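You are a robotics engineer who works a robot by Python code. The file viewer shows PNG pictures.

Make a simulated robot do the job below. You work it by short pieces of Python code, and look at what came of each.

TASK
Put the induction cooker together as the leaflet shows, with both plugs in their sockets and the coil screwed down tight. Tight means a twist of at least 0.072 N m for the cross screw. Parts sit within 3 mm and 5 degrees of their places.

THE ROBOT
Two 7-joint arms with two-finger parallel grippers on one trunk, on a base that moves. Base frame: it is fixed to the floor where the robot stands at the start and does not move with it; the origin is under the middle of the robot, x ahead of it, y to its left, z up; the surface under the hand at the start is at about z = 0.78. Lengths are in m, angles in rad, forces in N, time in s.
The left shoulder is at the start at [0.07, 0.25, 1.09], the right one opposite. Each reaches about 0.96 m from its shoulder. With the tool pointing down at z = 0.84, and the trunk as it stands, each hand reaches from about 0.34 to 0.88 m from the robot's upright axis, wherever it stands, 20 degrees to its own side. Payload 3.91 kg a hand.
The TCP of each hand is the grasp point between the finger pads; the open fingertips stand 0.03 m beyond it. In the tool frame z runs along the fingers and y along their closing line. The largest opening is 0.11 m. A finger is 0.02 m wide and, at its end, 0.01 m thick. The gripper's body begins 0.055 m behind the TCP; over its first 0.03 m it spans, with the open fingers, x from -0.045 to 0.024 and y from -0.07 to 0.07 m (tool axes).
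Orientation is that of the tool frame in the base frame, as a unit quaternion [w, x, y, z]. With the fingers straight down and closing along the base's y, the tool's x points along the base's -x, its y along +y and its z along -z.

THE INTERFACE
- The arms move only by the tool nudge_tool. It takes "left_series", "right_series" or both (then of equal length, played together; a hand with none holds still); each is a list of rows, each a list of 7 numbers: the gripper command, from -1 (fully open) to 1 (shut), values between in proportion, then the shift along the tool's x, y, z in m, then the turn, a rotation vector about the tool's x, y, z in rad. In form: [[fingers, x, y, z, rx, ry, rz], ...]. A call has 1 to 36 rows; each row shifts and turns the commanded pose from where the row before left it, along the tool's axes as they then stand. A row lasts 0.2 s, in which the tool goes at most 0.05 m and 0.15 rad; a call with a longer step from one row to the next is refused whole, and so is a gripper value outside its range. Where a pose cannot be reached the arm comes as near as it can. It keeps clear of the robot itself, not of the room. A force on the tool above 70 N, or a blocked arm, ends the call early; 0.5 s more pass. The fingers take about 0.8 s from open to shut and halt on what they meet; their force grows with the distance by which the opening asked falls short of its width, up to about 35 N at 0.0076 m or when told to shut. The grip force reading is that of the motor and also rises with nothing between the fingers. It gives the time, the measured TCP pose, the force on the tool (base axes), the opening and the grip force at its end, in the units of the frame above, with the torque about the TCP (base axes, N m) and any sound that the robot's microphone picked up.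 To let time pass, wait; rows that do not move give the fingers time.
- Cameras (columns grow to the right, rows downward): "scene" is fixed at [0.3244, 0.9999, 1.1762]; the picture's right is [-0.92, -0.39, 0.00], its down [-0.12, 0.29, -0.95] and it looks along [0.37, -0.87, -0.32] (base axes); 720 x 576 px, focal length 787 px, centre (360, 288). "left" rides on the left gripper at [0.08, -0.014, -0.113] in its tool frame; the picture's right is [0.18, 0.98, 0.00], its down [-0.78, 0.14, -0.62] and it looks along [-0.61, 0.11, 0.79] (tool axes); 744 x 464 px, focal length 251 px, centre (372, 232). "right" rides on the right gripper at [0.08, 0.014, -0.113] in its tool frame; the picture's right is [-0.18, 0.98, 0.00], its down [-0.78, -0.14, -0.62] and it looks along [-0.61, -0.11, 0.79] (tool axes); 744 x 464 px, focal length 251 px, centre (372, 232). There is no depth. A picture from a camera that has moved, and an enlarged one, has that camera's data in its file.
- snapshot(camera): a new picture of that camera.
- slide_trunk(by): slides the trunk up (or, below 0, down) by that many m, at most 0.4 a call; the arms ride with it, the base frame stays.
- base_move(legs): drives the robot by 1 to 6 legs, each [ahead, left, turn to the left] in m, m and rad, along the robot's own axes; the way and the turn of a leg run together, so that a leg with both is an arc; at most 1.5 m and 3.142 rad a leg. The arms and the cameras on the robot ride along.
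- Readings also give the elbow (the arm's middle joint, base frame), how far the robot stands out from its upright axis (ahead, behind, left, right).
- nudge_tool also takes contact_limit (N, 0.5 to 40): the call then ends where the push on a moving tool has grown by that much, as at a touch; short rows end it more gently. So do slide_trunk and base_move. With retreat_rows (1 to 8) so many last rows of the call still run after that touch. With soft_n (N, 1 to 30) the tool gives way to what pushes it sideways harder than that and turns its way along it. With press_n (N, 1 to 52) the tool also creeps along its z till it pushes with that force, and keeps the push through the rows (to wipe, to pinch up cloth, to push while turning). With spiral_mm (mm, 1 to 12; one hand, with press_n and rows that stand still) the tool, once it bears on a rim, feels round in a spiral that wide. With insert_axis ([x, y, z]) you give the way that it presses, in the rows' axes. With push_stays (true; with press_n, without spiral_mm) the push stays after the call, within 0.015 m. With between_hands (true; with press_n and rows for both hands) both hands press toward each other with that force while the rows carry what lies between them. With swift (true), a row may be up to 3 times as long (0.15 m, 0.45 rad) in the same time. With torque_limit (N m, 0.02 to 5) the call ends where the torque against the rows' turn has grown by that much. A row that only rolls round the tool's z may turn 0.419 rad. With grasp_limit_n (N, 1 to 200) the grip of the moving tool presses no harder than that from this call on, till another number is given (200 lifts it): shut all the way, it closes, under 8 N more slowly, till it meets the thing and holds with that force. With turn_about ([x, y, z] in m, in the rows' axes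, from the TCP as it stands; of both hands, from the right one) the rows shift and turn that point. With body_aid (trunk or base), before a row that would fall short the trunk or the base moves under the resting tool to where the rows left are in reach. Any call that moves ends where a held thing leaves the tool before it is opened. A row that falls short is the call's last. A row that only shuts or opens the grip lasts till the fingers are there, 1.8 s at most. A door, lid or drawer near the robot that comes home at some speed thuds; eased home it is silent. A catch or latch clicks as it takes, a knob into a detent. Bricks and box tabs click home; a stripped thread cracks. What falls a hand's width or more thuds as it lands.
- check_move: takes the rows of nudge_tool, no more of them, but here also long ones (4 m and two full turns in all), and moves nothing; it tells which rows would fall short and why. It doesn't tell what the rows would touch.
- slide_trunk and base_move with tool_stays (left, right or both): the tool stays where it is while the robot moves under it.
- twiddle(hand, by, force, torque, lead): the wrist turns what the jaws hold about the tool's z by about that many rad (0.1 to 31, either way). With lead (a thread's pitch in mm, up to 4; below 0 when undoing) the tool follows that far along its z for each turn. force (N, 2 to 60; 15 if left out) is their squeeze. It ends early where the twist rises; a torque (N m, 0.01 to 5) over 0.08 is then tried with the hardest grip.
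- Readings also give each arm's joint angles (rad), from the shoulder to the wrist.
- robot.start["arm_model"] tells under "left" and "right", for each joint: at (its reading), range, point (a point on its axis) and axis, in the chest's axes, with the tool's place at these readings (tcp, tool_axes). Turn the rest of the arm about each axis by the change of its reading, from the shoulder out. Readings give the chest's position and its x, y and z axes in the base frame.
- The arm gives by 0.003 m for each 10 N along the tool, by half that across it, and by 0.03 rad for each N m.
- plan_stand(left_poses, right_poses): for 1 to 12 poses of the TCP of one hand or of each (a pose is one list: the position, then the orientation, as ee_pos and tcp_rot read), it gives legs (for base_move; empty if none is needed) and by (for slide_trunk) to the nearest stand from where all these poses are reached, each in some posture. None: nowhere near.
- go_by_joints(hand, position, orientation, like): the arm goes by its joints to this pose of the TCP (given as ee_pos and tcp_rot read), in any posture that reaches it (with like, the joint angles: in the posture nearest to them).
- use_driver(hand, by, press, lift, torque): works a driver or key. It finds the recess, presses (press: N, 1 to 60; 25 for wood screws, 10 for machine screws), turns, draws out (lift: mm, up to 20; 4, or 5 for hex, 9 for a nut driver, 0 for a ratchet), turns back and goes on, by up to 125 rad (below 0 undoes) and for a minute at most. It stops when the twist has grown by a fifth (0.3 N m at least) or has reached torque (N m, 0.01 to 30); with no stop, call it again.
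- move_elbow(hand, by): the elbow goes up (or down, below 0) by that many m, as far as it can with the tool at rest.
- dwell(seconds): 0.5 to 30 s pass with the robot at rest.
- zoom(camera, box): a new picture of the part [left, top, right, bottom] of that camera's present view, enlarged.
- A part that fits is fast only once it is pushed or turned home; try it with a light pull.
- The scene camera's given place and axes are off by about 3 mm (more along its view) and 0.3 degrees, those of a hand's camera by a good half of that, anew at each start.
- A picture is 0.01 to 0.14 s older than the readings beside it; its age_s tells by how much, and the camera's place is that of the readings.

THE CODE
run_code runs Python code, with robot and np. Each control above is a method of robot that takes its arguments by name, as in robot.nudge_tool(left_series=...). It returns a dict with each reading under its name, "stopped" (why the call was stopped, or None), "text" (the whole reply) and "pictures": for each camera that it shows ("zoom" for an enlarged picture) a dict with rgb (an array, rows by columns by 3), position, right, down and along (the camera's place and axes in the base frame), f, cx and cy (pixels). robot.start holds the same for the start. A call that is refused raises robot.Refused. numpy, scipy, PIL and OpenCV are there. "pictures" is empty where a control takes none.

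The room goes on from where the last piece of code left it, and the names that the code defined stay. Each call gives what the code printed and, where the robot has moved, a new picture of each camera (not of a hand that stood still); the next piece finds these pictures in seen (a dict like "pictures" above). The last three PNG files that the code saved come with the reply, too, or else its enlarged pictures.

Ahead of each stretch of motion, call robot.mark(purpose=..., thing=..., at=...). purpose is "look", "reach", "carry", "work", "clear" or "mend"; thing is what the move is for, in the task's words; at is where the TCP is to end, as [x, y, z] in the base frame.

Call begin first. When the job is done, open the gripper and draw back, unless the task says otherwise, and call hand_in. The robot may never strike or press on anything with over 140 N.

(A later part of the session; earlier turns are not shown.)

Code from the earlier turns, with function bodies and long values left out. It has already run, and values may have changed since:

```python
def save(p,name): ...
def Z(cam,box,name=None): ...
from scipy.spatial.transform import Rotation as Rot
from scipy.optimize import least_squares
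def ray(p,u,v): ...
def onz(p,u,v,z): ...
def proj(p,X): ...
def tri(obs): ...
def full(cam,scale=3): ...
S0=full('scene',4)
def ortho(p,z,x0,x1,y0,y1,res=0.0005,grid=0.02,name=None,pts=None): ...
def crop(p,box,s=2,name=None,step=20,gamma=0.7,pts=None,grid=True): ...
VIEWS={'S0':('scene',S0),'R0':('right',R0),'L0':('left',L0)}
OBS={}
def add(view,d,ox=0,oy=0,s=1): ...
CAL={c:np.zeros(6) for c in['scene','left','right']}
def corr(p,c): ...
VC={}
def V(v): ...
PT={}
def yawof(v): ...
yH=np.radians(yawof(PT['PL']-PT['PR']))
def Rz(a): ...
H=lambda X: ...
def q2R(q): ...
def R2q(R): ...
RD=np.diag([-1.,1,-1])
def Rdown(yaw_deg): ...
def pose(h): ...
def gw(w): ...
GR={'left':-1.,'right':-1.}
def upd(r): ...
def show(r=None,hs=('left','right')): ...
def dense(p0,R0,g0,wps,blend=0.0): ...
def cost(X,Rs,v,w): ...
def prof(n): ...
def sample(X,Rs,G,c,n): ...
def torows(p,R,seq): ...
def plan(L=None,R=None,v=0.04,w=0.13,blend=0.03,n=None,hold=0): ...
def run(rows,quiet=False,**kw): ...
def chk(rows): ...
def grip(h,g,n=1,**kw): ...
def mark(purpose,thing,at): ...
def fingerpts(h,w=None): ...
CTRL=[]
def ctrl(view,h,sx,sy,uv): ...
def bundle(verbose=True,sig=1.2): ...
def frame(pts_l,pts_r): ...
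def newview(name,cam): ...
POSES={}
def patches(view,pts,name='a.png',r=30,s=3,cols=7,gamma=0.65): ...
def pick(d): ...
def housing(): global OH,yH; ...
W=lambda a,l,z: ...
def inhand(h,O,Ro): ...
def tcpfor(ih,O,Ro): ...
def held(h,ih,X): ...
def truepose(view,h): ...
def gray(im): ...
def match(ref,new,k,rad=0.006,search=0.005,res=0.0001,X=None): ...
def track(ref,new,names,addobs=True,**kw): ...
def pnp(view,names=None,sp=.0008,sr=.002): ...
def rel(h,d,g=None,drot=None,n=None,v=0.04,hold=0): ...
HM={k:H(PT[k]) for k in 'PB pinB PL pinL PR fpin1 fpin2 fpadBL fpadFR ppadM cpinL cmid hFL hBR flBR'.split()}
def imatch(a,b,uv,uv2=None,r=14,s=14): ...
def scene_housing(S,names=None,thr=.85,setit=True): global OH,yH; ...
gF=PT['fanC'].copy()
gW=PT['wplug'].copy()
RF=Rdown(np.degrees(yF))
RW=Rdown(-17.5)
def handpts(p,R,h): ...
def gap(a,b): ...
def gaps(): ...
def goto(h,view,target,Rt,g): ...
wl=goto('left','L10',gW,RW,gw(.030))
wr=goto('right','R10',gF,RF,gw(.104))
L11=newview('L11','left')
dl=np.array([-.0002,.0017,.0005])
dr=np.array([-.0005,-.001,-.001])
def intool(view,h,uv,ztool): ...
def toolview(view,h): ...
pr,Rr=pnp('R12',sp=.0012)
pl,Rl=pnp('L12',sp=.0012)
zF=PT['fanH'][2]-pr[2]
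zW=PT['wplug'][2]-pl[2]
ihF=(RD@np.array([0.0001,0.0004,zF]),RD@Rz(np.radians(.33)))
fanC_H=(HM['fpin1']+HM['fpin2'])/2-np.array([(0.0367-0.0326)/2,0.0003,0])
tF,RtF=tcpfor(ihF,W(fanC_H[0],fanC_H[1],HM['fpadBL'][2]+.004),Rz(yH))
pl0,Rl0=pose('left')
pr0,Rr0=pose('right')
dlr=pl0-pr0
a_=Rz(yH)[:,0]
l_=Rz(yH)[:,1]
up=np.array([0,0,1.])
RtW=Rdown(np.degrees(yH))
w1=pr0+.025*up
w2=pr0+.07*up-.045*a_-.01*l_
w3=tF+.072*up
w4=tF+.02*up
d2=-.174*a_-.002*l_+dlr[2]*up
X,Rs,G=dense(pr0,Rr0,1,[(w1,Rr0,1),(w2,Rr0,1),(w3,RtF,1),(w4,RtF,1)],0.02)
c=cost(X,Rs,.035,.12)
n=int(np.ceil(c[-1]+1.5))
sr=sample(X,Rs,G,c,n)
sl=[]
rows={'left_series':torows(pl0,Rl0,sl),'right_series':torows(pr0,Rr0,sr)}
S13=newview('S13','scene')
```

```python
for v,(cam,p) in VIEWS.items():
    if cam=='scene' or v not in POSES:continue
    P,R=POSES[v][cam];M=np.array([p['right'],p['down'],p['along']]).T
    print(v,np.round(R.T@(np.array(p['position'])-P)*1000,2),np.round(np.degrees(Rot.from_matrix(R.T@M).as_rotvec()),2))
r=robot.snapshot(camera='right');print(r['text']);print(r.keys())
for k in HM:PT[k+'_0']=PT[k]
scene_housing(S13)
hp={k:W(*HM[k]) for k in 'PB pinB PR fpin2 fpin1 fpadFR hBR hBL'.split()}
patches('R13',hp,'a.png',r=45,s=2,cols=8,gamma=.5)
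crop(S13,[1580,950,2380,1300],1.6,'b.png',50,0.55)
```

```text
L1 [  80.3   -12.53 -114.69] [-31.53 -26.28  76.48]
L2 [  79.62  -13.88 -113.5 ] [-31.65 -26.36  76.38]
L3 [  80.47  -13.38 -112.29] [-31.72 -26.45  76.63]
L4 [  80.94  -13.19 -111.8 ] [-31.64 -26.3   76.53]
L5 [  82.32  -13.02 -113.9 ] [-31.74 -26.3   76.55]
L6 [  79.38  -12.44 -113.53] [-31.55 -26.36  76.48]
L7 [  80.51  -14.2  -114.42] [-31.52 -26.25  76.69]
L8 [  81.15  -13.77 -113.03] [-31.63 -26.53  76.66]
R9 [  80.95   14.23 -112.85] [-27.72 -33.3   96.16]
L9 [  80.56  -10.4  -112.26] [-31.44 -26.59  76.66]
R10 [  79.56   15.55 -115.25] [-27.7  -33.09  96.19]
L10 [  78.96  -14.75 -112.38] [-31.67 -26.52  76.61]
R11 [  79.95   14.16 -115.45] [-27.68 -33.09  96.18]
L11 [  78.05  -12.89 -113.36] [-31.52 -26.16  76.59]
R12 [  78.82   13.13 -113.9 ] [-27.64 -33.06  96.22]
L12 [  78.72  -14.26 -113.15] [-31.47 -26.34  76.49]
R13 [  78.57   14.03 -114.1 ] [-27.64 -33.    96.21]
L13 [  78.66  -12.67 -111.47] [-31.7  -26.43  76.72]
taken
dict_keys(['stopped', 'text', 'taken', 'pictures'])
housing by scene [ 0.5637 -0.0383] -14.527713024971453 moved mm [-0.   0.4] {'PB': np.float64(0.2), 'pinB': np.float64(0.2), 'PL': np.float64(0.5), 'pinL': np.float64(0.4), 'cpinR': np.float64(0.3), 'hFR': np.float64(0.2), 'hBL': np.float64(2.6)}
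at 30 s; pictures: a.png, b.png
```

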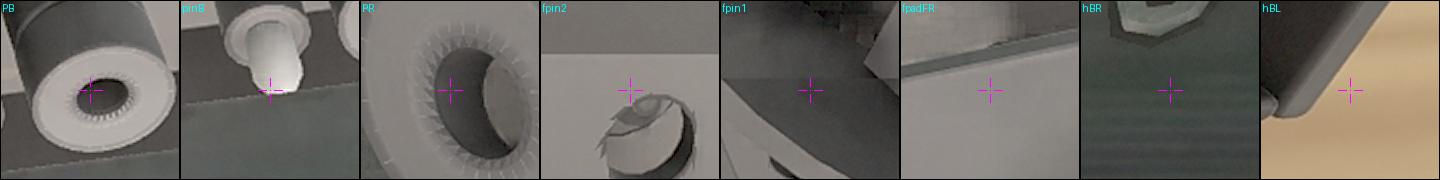

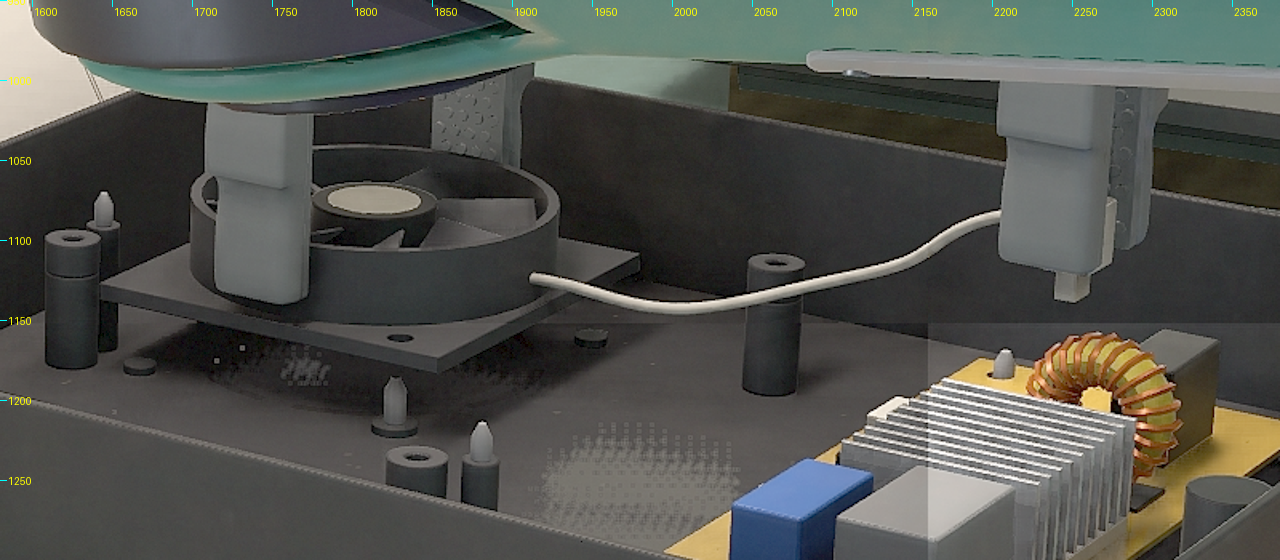

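```python
MT={}
for cam,s in(('left',-1),('right',1)):
    Ms=[POSES[v][cam][1].T@np.array([p['right'],p['down'],p['along']]).T for v,(c,p) in VIEWS.items() if c==cam and v in POSES]
    MT[cam]=(np.array([.08,s*.014,-.113]),Rot.from_matrix(np.array(Ms)).mean().as_matrix())
def cam2tcp(p,cam):
    M=np.array([p['right'],p['down'],p['along']]).T;U,_,Vt=np.linalg.svd(M);R=U@Vt@MT[cam][1].T
    return np.array(p['position'])-R@MT[cam][0],R
def truepose(view,h=None):
    cam,p=VIEWS[view];return cam2tcp(corr(p,VC.get(view,np.zeros(6))),cam)
def toolview(view,h=None):
    cam,p=VIEWS[view];c=corr(p,CAL[cam]);P,R=cam2tcp(p,cam);M=RD@R.T;q=dict(c)
    q['position']=M@(c['position']-P)
    for k in('right','down','along'):q[k]=M@c[k]
    return q
C2=[]
for v,cam,L in(('L0','left',[(1,-1,(1127,660)),(-1,-1,(1132,768)),(1,1,(1833,776)),(-1,1,(1789,871))]),('R0','right',[(1,-1,(1145,786)),(-1,-1,(1188,875)),(1,1,(1860,666)),(-1,1,(1857,776))])):
    P,R=cam2tcp(VIEWS[v][1],cam)
    for sx,sy,uv in L:C2.append((v,P+R@np.array([sx*.0093,sy*.0554,.0295]),np.array(uv,float)))
CTRL=C2+[c for c in CTRL if c[0]=='S0']
import inspect
def bundle(verbose=True,sig=1.2):
    names=[k for k in OBS if len(OBS[k])>=2]
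    vs=[v for v in VIEWS if VIEWS[v][0]!='scene' and any(v in OBS[k] for k in names)]
    X0=[tri([(V(v),*uv) for v,uv in OBS[k].items()])[0] for k in names]
    cams=['scene','left','right']
    x0=np.concatenate([CAL[c] for c in cams]+[VC.get(v,np.zeros(6)) for v in vs]+X0)
    byv={v:[(i,OBS[k][v]) for i,k in enumerate(names) if v in OBS[k]] for v in VIEWS}
    byv={v:(np.array([a for a,b in l]),np.array([b for a,b in l])) for v,l in byv.items() if l}
    n0=18+6*len(vs)
    def f(x):
        r=[];P=x[n0:].reshape(-1,3)
        for v,(idx,uv) in byv.items():
            cam,p=VIEWS[v];i=cams.index(cam);c=x[6*i:6*i+6].copy()
            if v in vs: j=vs.index(v);c=c+x[18+6*j:24+6*j]
            r.append(((proj(corr(p,c),P[idx])-uv)/sig).ravel())
        for v,X,uv in CTRL:
            cam,p=VIEWS[v];i=cams.index(cam);r.append((proj(corr(p,x[6*i:6*i+6]),X)-uv)/(4 if cam=='scene' else 2))
        r.append(x[0:6]/np.array([.003,.003,.005,.005,.005,.005]))
        r.append(x[6:12]/np.array([.0017,.0017,.0025,.003,.003,.003]));r.append(x[12:18]/np.array([.0017,.0017,.0025,.003,.003,.003]))
        r.append(x[18:n0]/np.tile([.0008]*3+[.0015]*3,len(vs)))
        return np.concatenate(r)
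    s=least_squares(f,x0,x_scale=0.001,loss='soft_l1',f_scale=2,max_nfev=25)
    for i,c in enumerate(cams):CAL[c]=s.x[6*i:6*i+6]
    for j,v in enumerate(vs):VC[v]=s.x[18+6*j:24+6*j]
    for i,k in enumerate(names):
        PT[k]=s.x[n0+3*i:n0+3*i+3]
        e=[np.linalg.norm(proj(V(v),PT[k])-uv) for v,uv in OBS[k].items()]
        if verbose is True or (verbose and k in verbose) or max(e)>4:print(k,PT[k],np.round(e,1))
    print(CAL)
    for v in vs:print(v,np.round(VC[v]*1000,1))
for k in list(OBS):
    for v in('R12','L12'):OBS[k].pop(v,None)
bundle('PB PL PR fanC coHL sc2'.split())
housing()
HM={k:H(PT[k]) for k in 'PB pinB PL pinL PR fpin1 fpin2 fpadBL fpadFR ppadM cpinL cmid hFL hBR flBR'.split()}
for k,z in(('cpinR','cpinL'),('hFR','hFL')):PT[k]=onz(V('S0'),*OBS[k]['S0'],PT[z][2]);HM[k]=H(PT[k])
PT['hBL']=W(.1692,.139,PT['hFL'][2]);HM['hBL']=H(PT['hBL'])
for k in HM:print(k,HM[k])
scene_housing(S13,['PB','pinB','PL','pinL','cpinR','hFR','hFL','cpinL'])
for k in 'sc1 sc3 knob sensor coHL coHB cbHL cbHR'.split():
    uv=proj(V('S0'),PT[k]);u2,sc=imatch(S0,S13,uv);print(k,np.round(u2-uv,2),round(sc,2))
hp={k:W(*HM[k]) for k in 'PB pinB PR fpin2 hBL'.split()}
patches('R13',hp,'a.png',r=70,s=2,cols=8,gamma=.5)
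ortho(toolview('R13'),zF,-.06,.06,-.06,.06,0.00012,0.01,'b.png')
ortho(toolview('L13'),zW,-.02,.02,-.025,.025,0.00005,0.005,'c.png')
```

```text
PB [ 0.6996 -0.0756  0.8151] [1.6 0.5 0.7 0.5]
PL [0.582  0.0393 0.8151] [0.8 0.1 0.9 0.5]
PR [ 0.5414 -0.1196  0.8155] [0.3 0.3 0.2]
sc2 [0.4977 0.2326 0.801 ] [0.2 0.1 0.1]
fanC [0.8087 0.138  0.8088] [0.3 0.3 0.3 1.2 0.4 0.1]
coHL [0.7946 0.3893 0.8035] [0.4 0.8 0.3 0.7 0.3 0.6 0.4]
{'scene': array([ 0.003 , -0.0009, -0.0035, -0.004 ,  0.001 ,  0.0059]), 'left': array([-0.0001,  0.0011,  0.0008, -0.0006,  0.0022,  0.0023]), 'right': array([-0.0009, -0.0004,  0.0035, -0.0001, -0.0026,  0.0005])}
R0 [ 0.8  0.3 -1.  -0.   0.2  1.6]
L0 [-0.5 -0.8 -0.7  0.4  0.1  0.3]
L1 [-0.1 -0.3  0.6 -0.1  0.3 -0.4]
L2 [ 0.6 -0.4 -0.2  0.8 -0.9  0.4]
L3 [ 0.3  0.6 -0.  -0.3 -0.4  0.6]
R9 [ 0.7  0.1 -0.1 -0.1  0.9 -0.4]
L9 [-1.   0.3 -0.2 -0.2  0.2  0.1]
R10 [-0.3 -0.5  0.9  0.3 -0.7 -0.3]
L10 [ 0.3  0.1 -0.7 -0.1  1.1 -0.6]
R11 [-0.3 -0.4  0.5  0.2 -0.4 -0.1]
L11 [-0.2  0.9 -0.1 -0.7 -0.1  0.7]
housing -14.347233443572971 [ 0.5639 -0.0407  0.    ]
PB [ 0.1401 -0.0002  0.8151]
pinB [ 0.1402 -0.0133  0.8234]
PL [-0.0023  0.082   0.8151]
pinL [-0.0138  0.0754  0.8233]
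PR [-0.0023 -0.082   0.8155]
fpin1 [ 0.1234 -0.0865  0.7972]
fpin2 [ 0.0531 -0.0042  0.7974]
fpadBL [ 0.1235 -0.0043  0.786 ]
fpadFR [ 0.0472 -0.0864  0.7859]
ppadM [-0.0816 -0.0005  0.7879]
cpinL [-0.1456  0.0897  0.8244]
cmid [-0.1454 -0.0001  0.8153]
hFL [-0.1692  0.1387  0.8318]
hBR [ 0.1694 -0.14    0.8309]
flBR [ 0.1671 -0.1371  0.7845]
cpinR [-0.1455 -0.0763  0.8244]
hFR [-0.1702 -0.1371  0.8318]
hBL [0.1692 0.139  0.8318]
housing by scene [ 0.5644 -0.0398] -14.534336074777304 moved mm [0.5 1. ] {'PB': np.float64(0.0), 'pinB': np.float64(0.1), 'PL': np.float64(0.3), 'pinL': np.float64(0.2), 'cpinR': np.float64(0.2), 'hFR': np.float64(0.2)}
sc1 [0.75 0.  ] 0.53
sc3 [ 1.25 -0.5 ] 0.72
knob [-4.25 -0.75] 0.47
sensor [ 1.   -0.25] 0.92
coHL [ 2.75 -0.25] 0.94
coHB [1.25 0.  ] 0.99
cbHL [ 3.5 -1. ] 0.99
cbHR [ 2.25 -1.  ] 0.97
at 30 s; pictures: a.png, b.png, c.png
```

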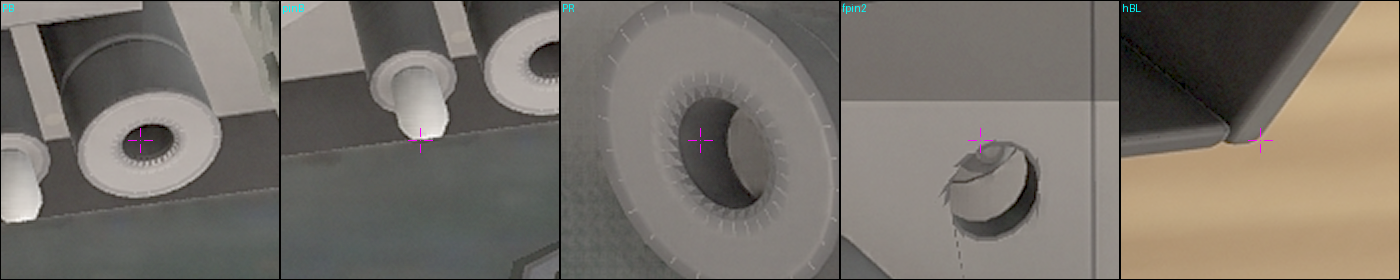

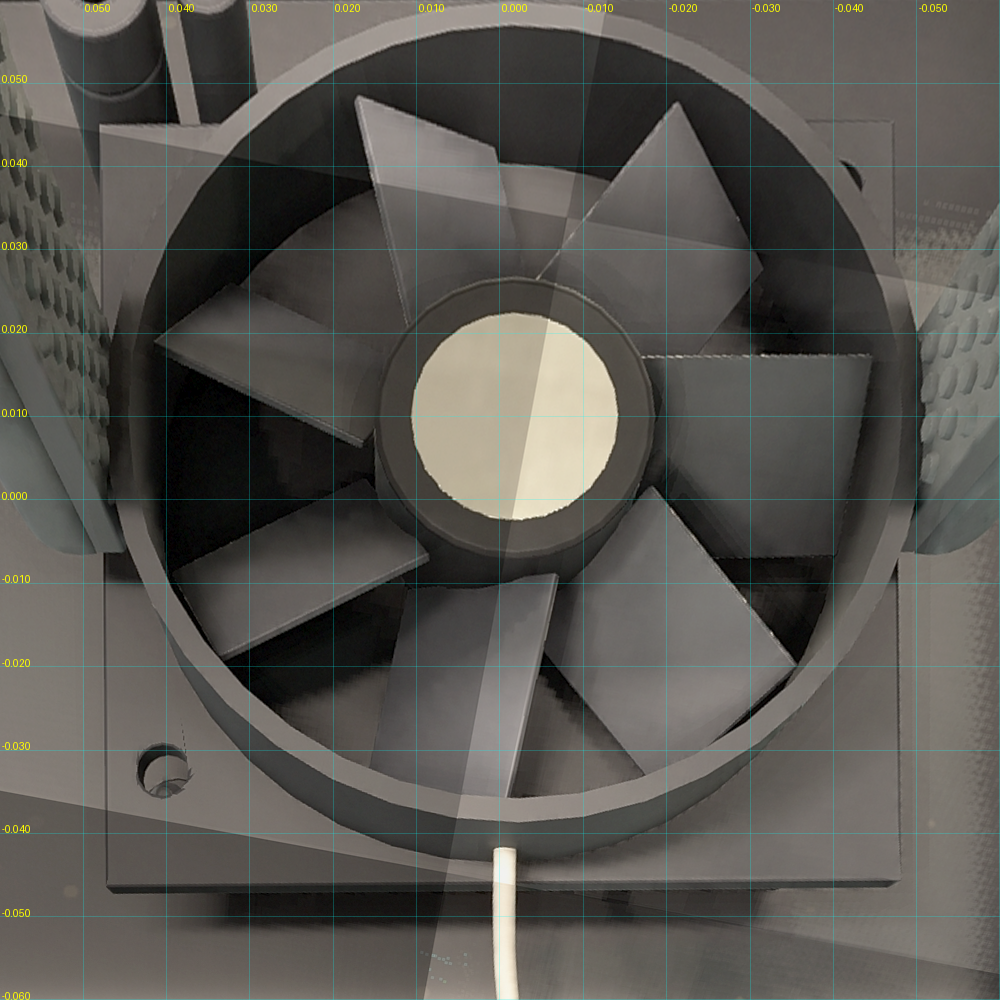

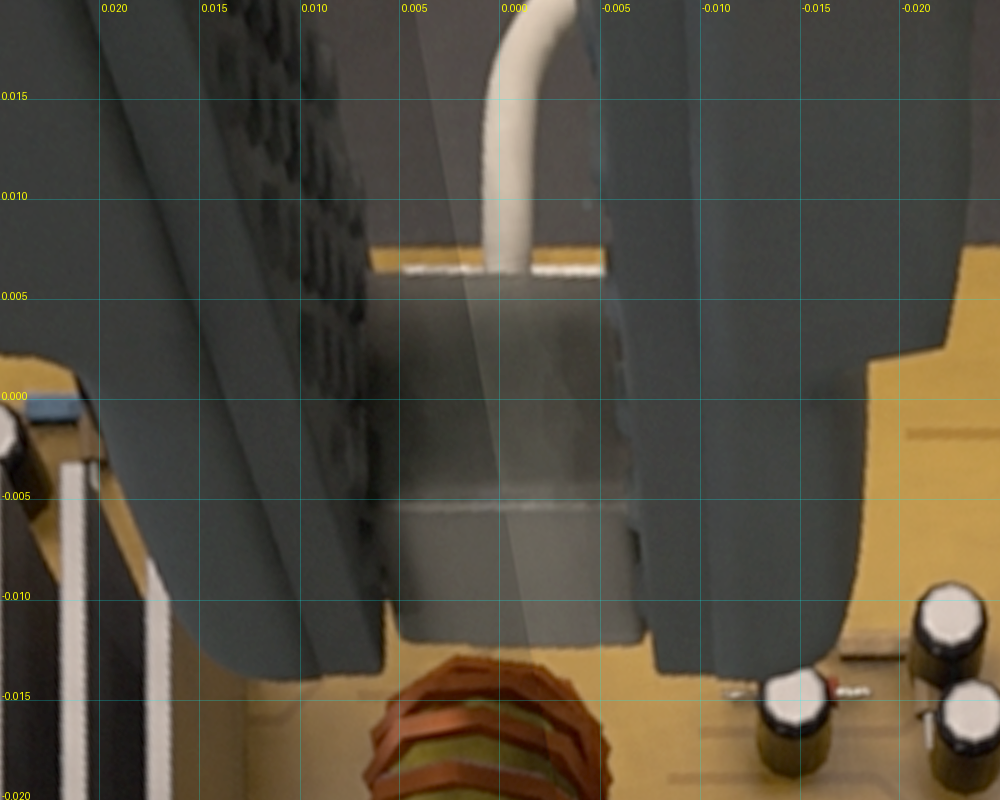

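```python
def sheet(d):
    view,r,s,cols=patches.m;Wd=2*r*s;o={}
    for k,(x,y) in d.items():
        u,v,i=patches.c[k];o[k]=(u+(x-(Wd*(i%cols)+r*s))/s,v+(y-(Wd*(i//cols)+r*s))/s)
    return o
HOBS={}
def fitview(view,uvs,pts=None,sp=.0012,sr=.002):
    cam,p=VIEWS[view];names=list(uvs);HOBS[view]=dict(uvs)
    X=np.array([pts[k] if pts else W(*HM[k]) for k in names]);uv=np.array([uvs[k] for k in names])
    f=lambda c:np.concatenate([((proj(corr(p,CAL[cam]+c),X)-uv)/1.3).ravel(),c/np.array([sp]*3+[sr]*3)])
    s=least_squares(f,np.zeros(6),x_scale=.001,loss='soft_l1',f_scale=2);VC[view]=s.x
    a,b=truepose(view)
    print(view,'res',dict(zip(names,np.round(np.linalg.norm(proj(V(view),X)-uv,axis=1),1).tolist())),'corr',np.round(s.x*1000,1),'tcp',a)
    return a,b
def follow(ref,new,names,pts=None,rad=.006,thr=.8):
    "match the features picked in ref again in new"
    o={}
    for k in names:
        X=pts[k] if pts else W(*HM[k]);OBS['_t']={ref:HOBS[ref][k]} if k in HOBS.get(ref,{}) else {}
        uv,s,d=match(ref,new,'_t',rad=rad if not isinstance(rad,dict) else rad.get(k,.006),X=X);OBS.pop('_t')
        if s>thr:o[k]=uv
        else:print('  lost',k,round(s,2))
    return o
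patches('R13',hp,'/tmp/x.png',r=70,s=2,cols=8,gamma=.5)
pr,Rr=fitview('R13',sheet(dict(PB=(149,144),PR=(722,154),pinB=(424,136))))
ihF=(RD@np.array([-0.0005,0.0,zF]),RD@Rz(np.radians(.4)))
# pins' midpoint against the holes' midpoint
holeFL=np.array([-0.0321,0.0404,0]);holeBR=holeFL+np.array([0.0693,-0.0821,0])
fanC_H=(HM['fpin1']+HM['fpin2'])/2-(holeFL+holeBR)/2+[0,-0.0003,0];print(fanC_H)
tF,RtF=tcpfor(ihF,W(fanC_H[0],fanC_H[1],HM['fpadBL'][2]+.004),Rz(yH));print(tF,tF-pr,np.degrees(Rot.from_matrix(RtF@Rr.T).as_rotvec()))
fp=lambda X:pr+Rr@RD@(np.array(X)+[0,0,zF])
patches('S13',dict(hole=fp([-.0326,.0404,0]),FL=fp([-.0465,.0472,0]),BL=fp([.045,.048,0]),FR=fp([-.0458,-.048,0]),pin=W(*HM['fpin2'])),'a.png',r=20,s=5)
ortho(V('R13'),0.8151,0.52,0.72,-0.16,0.0,0.0002,0.01,'b.png',pts=[W(*HM['PB']),W(*HM['PR'])])
```

```text
R13 res {'PB': 2.3, 'PR': 0.1, 'pinB': 2.4} corr [-0.7 -0.1 -0.8  0.1 -0.6 -0.2] tcp [ 0.6355 -0.1062  0.8436]
[ 0.0857 -0.045   0.7973]
[ 0.6366 -0.1049  0.8261] [ 0.0011  0.0013 -0.0175] [-0.0436 -0.0881 -0.0094]
at 30 s; pictures: x.png, a.png, b.png
```

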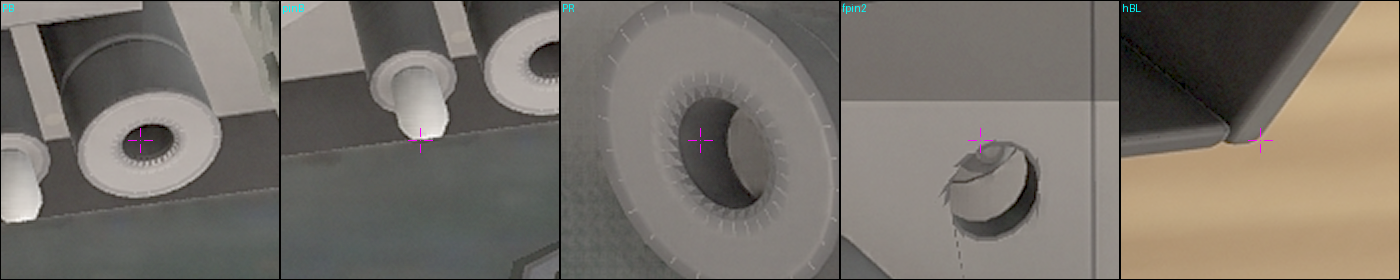

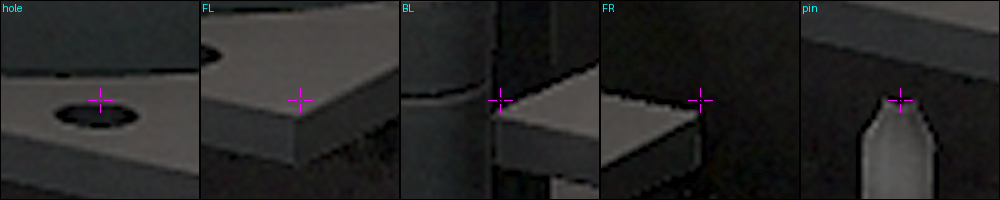

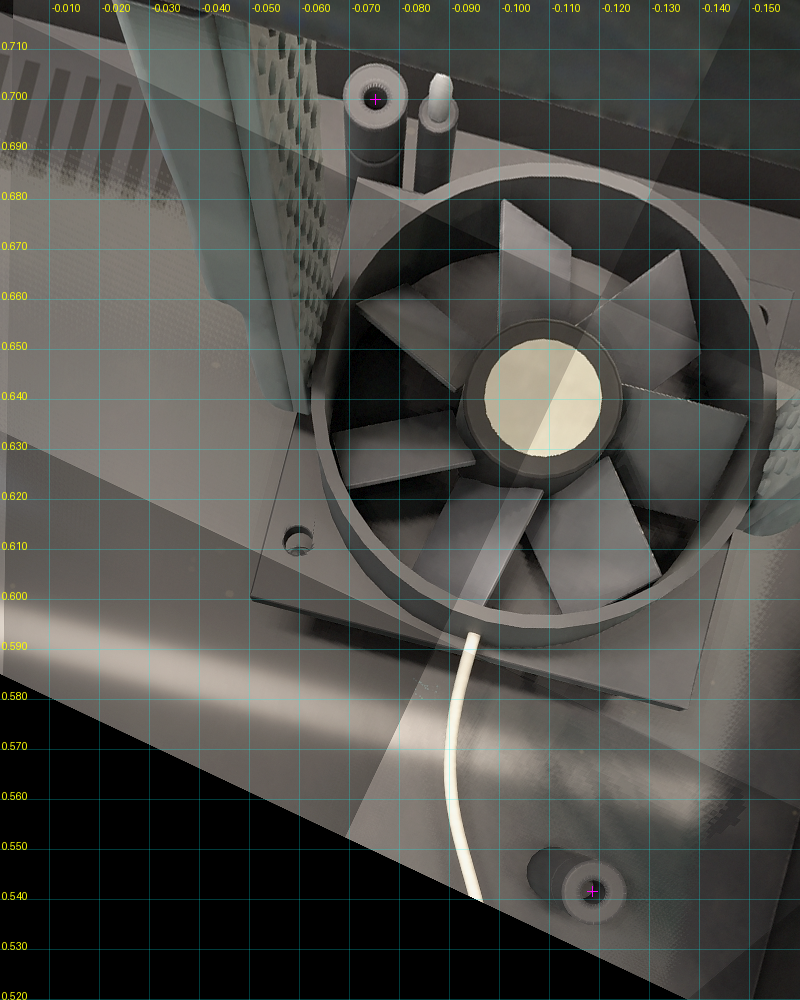

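```python
def steps(h,ds,g=None,drot=None):
    "rows through the given offsets (base axes) from where the hand is"
    p,R=pose(h);R2=R if drot is None else Rot.from_rotvec(np.radians(drot)).as_matrix()@R
    gs=g if isinstance(g,list) else [GR[h] if g is None else g]*len(ds)
    return torows(p,R,[(p+np.array(d,float),R2,gg) for d,gg in zip(ds,gs)])
a_=Rz(yH)[:,0];l_=Rz(yH)[:,1]
zs=[-.002,-.006,-.010,-.014,-.018,-.021]
rows={'right_series':steps('right',[[.0009,.0010,z] for z in zs]),'left_series':steps('left',[a_*.0007*(i+1) for i in range(6)])}
r=run(rows,contact_limit=8)
R14=newview('R14','right');S14=newview('S14','scene')
scene_housing(S14,['PB','pinB','PL','pinL','cpinR','hFR','hFL','cpinL'])
pr,Rr=fitview('R14',follow('R13','R14',['PB','PR','pinB']));print(tF-pr)
crop(S14,[1580,950,2380,1300],1.6,'b.png',50,0.55)
```

```text
stopped: None | t 31.8
left [ 0.47   -0.0646  0.8754] ypr [-14.71   0.2   -0.26] F [0.2, 0.1, -0.3] T [-0.02, -0.05, -0.01] w 0.0127 gf 34.5 q [ 1.4  -0.33 -1.5   1.48  1.39 -1.68  1.52]
right [ 0.6347 -0.1033  0.827 ] ypr [-14.95  -0.13  -0.1 ] F [-0.4, 1.6, 5.8] T [-0.18, 0.06, -0.07] w 0.086 gf 35.4 q [ 1.36  1.   -1.5   1.9  -1.71  1.51 -1.98]
  > left joints allow a turn about the tool's z of: [4.538, -1.396]
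  > right joints allow a turn about the tool's z of: [5.061, -0.873]
housing by scene [ 0.5644 -0.0398] -14.492892953617357 moved mm [-0.  -0.1] {'PB': np.float64(0.0), 'pinB': np.float64(0.1), 'pinL': np.float64(0.3), 'cpinR': np.float64(0.1), 'hFR': np.float64(0.1)}
  lost PB 0.1
  lost pinB 0.07
R14 res {'PR': 0.1} corr [-0.5  0.1 -0.2  0.  -0.2 -0.1] tcp [ 0.6362 -0.1041  0.8277]
[ 0.0004 -0.0008 -0.0017]
at 32 s; pictures: scene, right, left, b.png
```

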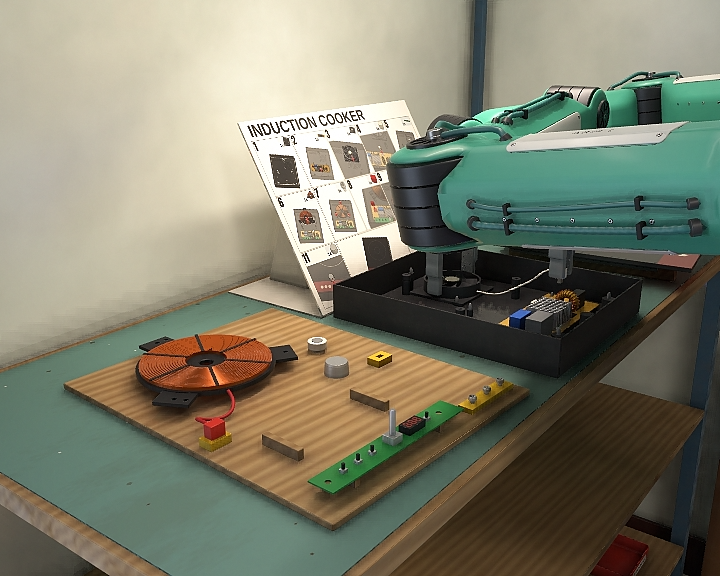

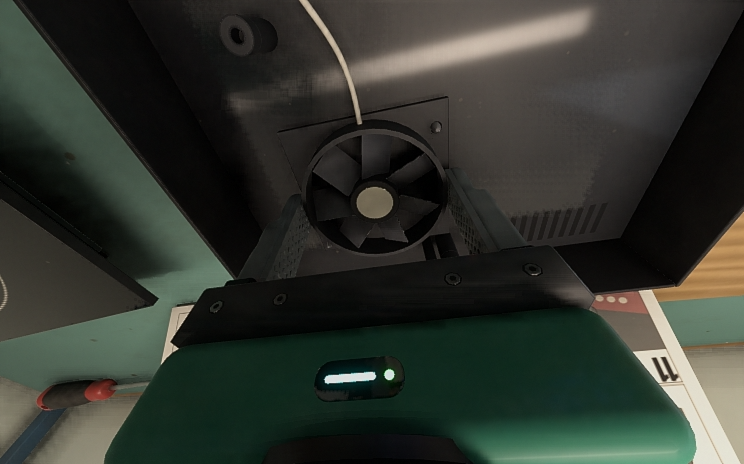

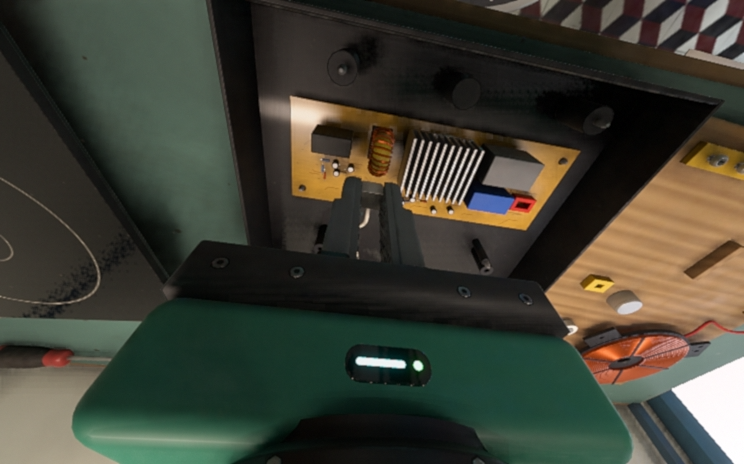

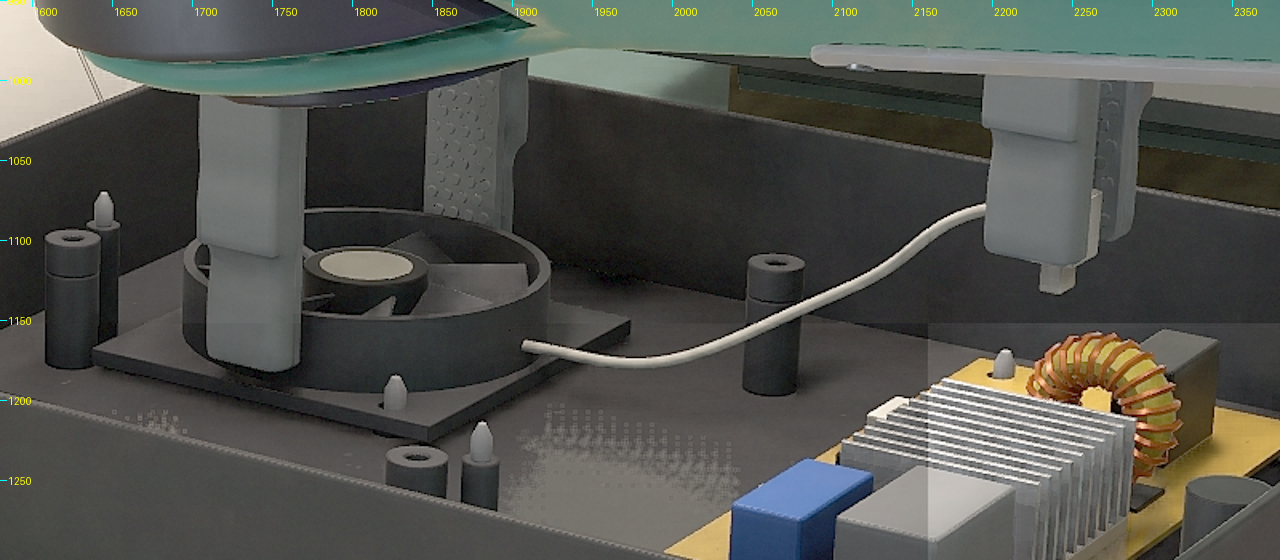

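```python
pr0,Rr0=pose('right');pl0,Rl0=pose('left')
mark('clear','fan',W(.135,-.045,.915))
r=run({'right_series':[[gw(.102),0,0,0,0,0,0]]},quiet=True)
wsH=np.array([-.0811+.027,-.0449,.7988]);hov=W(wsH[0]-.0004,wsH[1],.8635)
pr0,Rr0=pose('right');pl0,Rl0=pose('left')
rows=plan(R=[(pr0+[0,0,.05],Rr0,gw(.102)),(W(.135,-.045,.915),Rdown(10),gw(.085))],blend=.015,v=.03)
sr=plan.seqs['right'];n=len(sr);RtW=Rdown(np.degrees(yH))
ts=[0,0,0.0,0.1,0.4,0.75,1,1,1][:n];ts[-1]=1
sl=[(pl0+t*(hov-pl0),RtW if t>0 else Rl0,1) for t in ts];rows['left_series']=torows(pl0,Rl0,sl);plan.seqs['left']=sl
print(n,gaps());chk(rows);assert gaps().min()>.012
mark('carry','white plug',hov-[0,0,.028])
r=run(rows)
L15=newview('L15','left');S15=newview('S15','scene');R15=newview('R15','right')
pl,Rl=truepose('L15');print(pl)
ortho(toolview('L15'),.7988-pl[2],-.04,.03,-.04,.04,0.00007,0.005,'a.png')
crop(S15,[1580,950,2380,1300],1.6,'b.png',50,0.55)
```

```text
7 [0.022 0.025 0.029 0.032 0.031 0.028 0.026]
check: 7 rows; every row is in reach
stopped: None | t 35.2
left [ 0.5007 -0.0712  0.8624] ypr [-14.36  -0.11   0.01] F [0.4, 0.3, -0.4] T [0.02, 0.02, 0.01] w 0.0126 gf 34.8 q [ 1.4  -0.33 -1.51  1.39  1.38 -1.66  1.45]
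right [ 0.6807 -0.1193  0.9149] ypr [10.33  0.1   0.12] F [-0.4, 0.1, 0.0] T [0.03, 0.03, 0.02] w 0.0853 gf 0.0 q [ 1.49  0.95 -1.42  1.75 -1.6   1.66 -2.52]
  > left joints allow a turn about the tool's z of: [4.363, -1.571]
  > right joints allow a turn about the tool's z of: [5.411, -0.349]
[ 0.5012 -0.0695  0.8617]
at 35 s; pictures: scene, right, left, a.png, b.png
```

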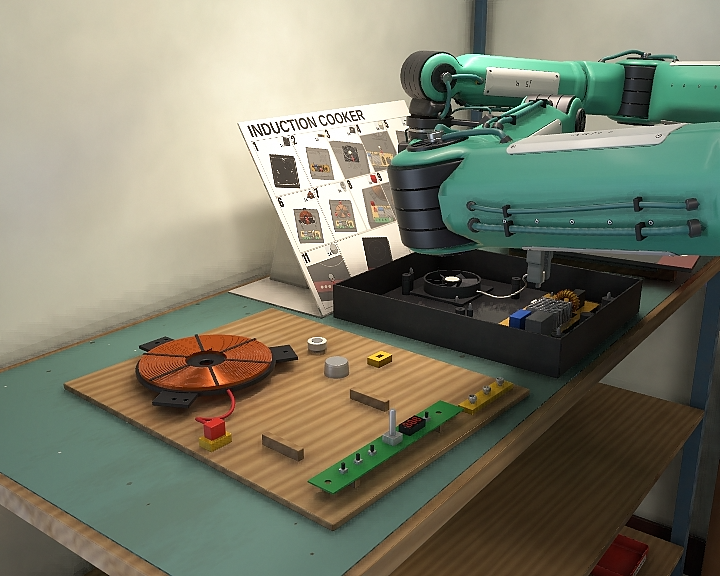

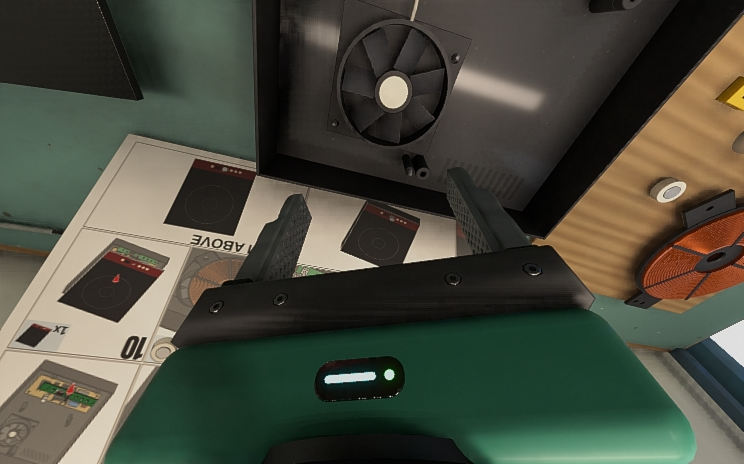

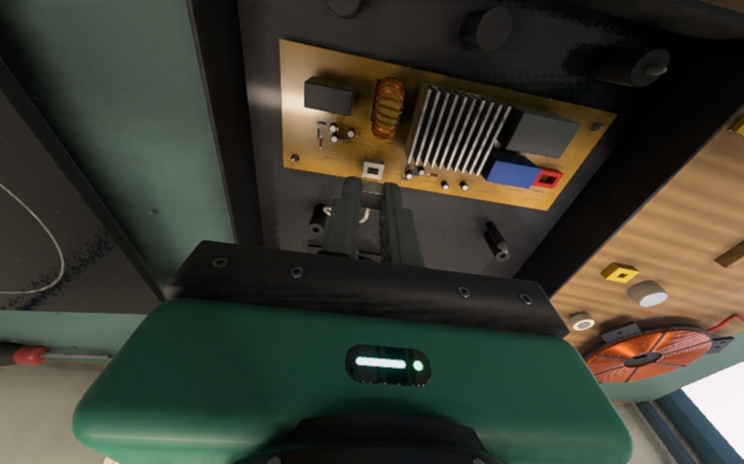

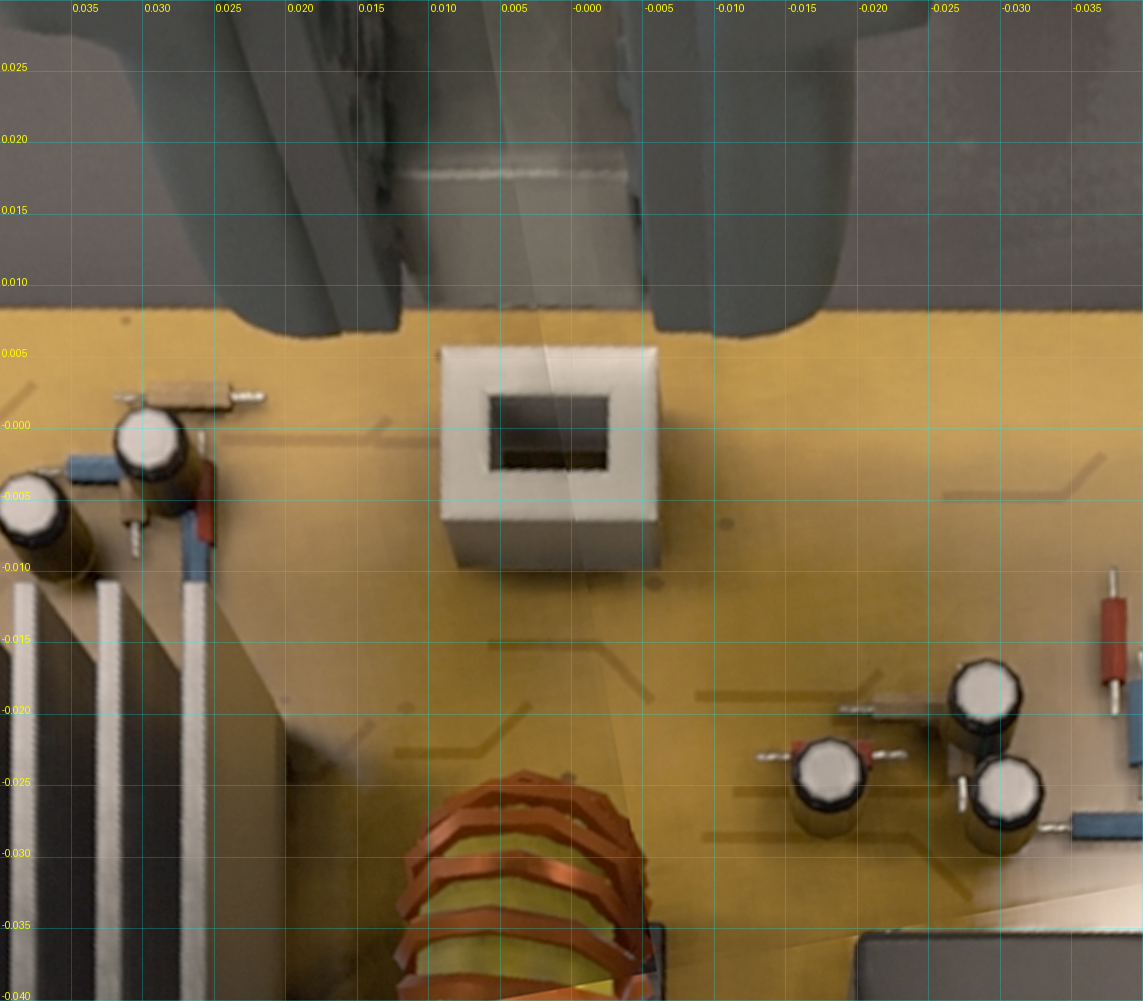

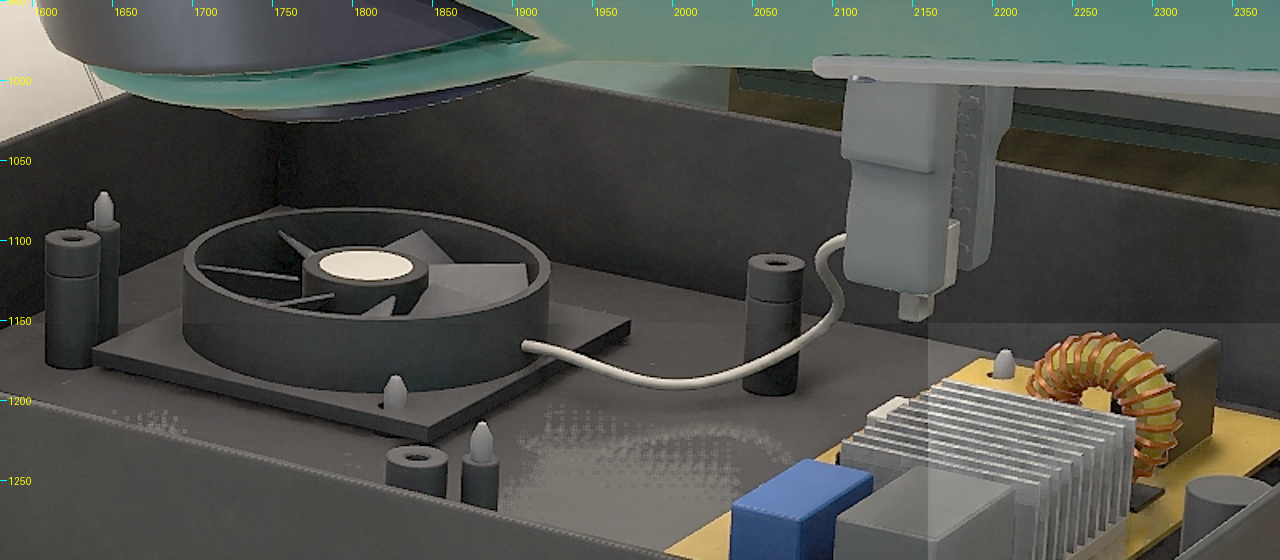

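```python
s0=V('S0');a_=Rz(yH)[:,0];l_=Rz(yH)[:,1]
sock=pl+Rl@RD@np.array([-.0003,.0016,.7988-pl[2]]);print('socket H',H(sock))
print('socket corner pred',proj(s0,sock+.006*a_+.0075*l_),'back corner',proj(s0,sock+.006*a_-.0075*l_))
nose=pl+Rl@RD@np.array([.0005,0,-.0445]);print('nose pred',proj(s0,nose))
crop(S15,[2090,1100,2200,1230],7,'a.png',10,0.6,pts=proj(s0,[sock+.006*a_+.0075*l_,sock+.006*a_-.0075*l_]+[nose+sa*.0023*a_+sl*.0038*l_ for sa in(-1,1) for sl in(-1,1)]))
```

```text
socket H [-0.0539 -0.0428  0.7988]
socket corner pred [2118.6241 1214.316 ] back corner [2137.1883 1202.9748]
nose pred [2146.9431 1161.628 ]
at 35 s; pictures: a.png
```

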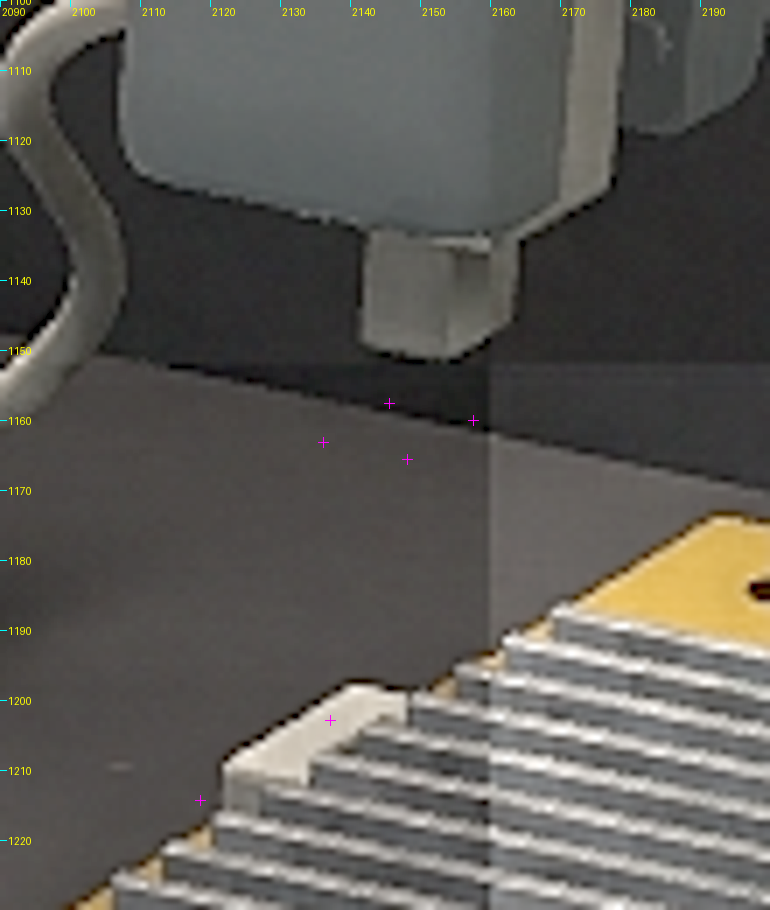

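```python
d=-.0006*a_+.0016*l_
r=run({'left_series':steps('left',[d*.6+[0,0,-.007],d+[0,0,-.014],d+[0,0,-.018]])})
L16=newview('L16','left');S16=newview('S16','scene')
t15=toolview('L15');z15=pl[2]
def from_tool(view,x,y,zw):
    "world point from a reading off the tool-view ortho at world height zw"
    P,R=truepose(view);return P+R@RD@np.array([x,y,zw-P[2]])
def uv_tool(view,x,y,zplane):
    return proj(toolview(view),[x,y,zplane])
px=lambda c,r_:(0.03-r_*0.00007,0.04-c*0.00007)
BF={};uv15={}
for k,(c,r_,z) in dict(cap1=(150,437,.7975),cap2=(829,773,.7975),cap3=(985,693,.7975),fin=(195,590,.8155),tr1=(560,660,.7895),tr2=(770,695,.7895)).items():
    uv15[k]=uv_tool('L15',*px(c,r_),.7988-pl[2]);BF[k]=onz(V('L15'),*uv15[k],z)
HOBS['L15']=uv15
pl2,Rl2=fitview('L16',follow('L15','L16',list(BF),BF,rad=.005,thr=.7),BF)
nose=pl2+Rl2@RD@np.array([.0005,0,-.0415]);e=sock-nose;print('to socket a,l,z',e@a_,e@l_,e[2])
crop(S16,[2090,1120,2200,1250],7,'a.png',10,0.6)
ortho(toolview('L16'),.7988-pl2[2],-.04,.03,-.04,.04,0.00007,0.005,'b.png')
```

```text
stopped: None | t 36.0
left [ 0.4991 -0.0685  0.8437] ypr [-14.36  -0.11   0.01] F [0.3, -0.6, -0.1] T [-0.01, -0.01, -0.01] w 0.0126 gf 35.4 q [ 1.37 -0.32 -1.53  1.39  1.35 -1.64  1.45]
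  > left joints allow a turn about the tool's z of: [4.363, -1.571]
L16 res {'cap1': 0.6, 'cap2': 0.3, 'cap3': 0.3, 'fin': 0.7, 'tr1': 1.6, 'tr2': 1.4} corr [ 0.7 -0.6 -0.5  0.6  0.2  0.8] tcp [ 0.5005 -0.067   0.8435]
to socket a,l,z 0.000610469384528196 -0.000605112708524741 -0.0031982604221185706
at 36 s; pictures: scene, left, a.png, b.png
```

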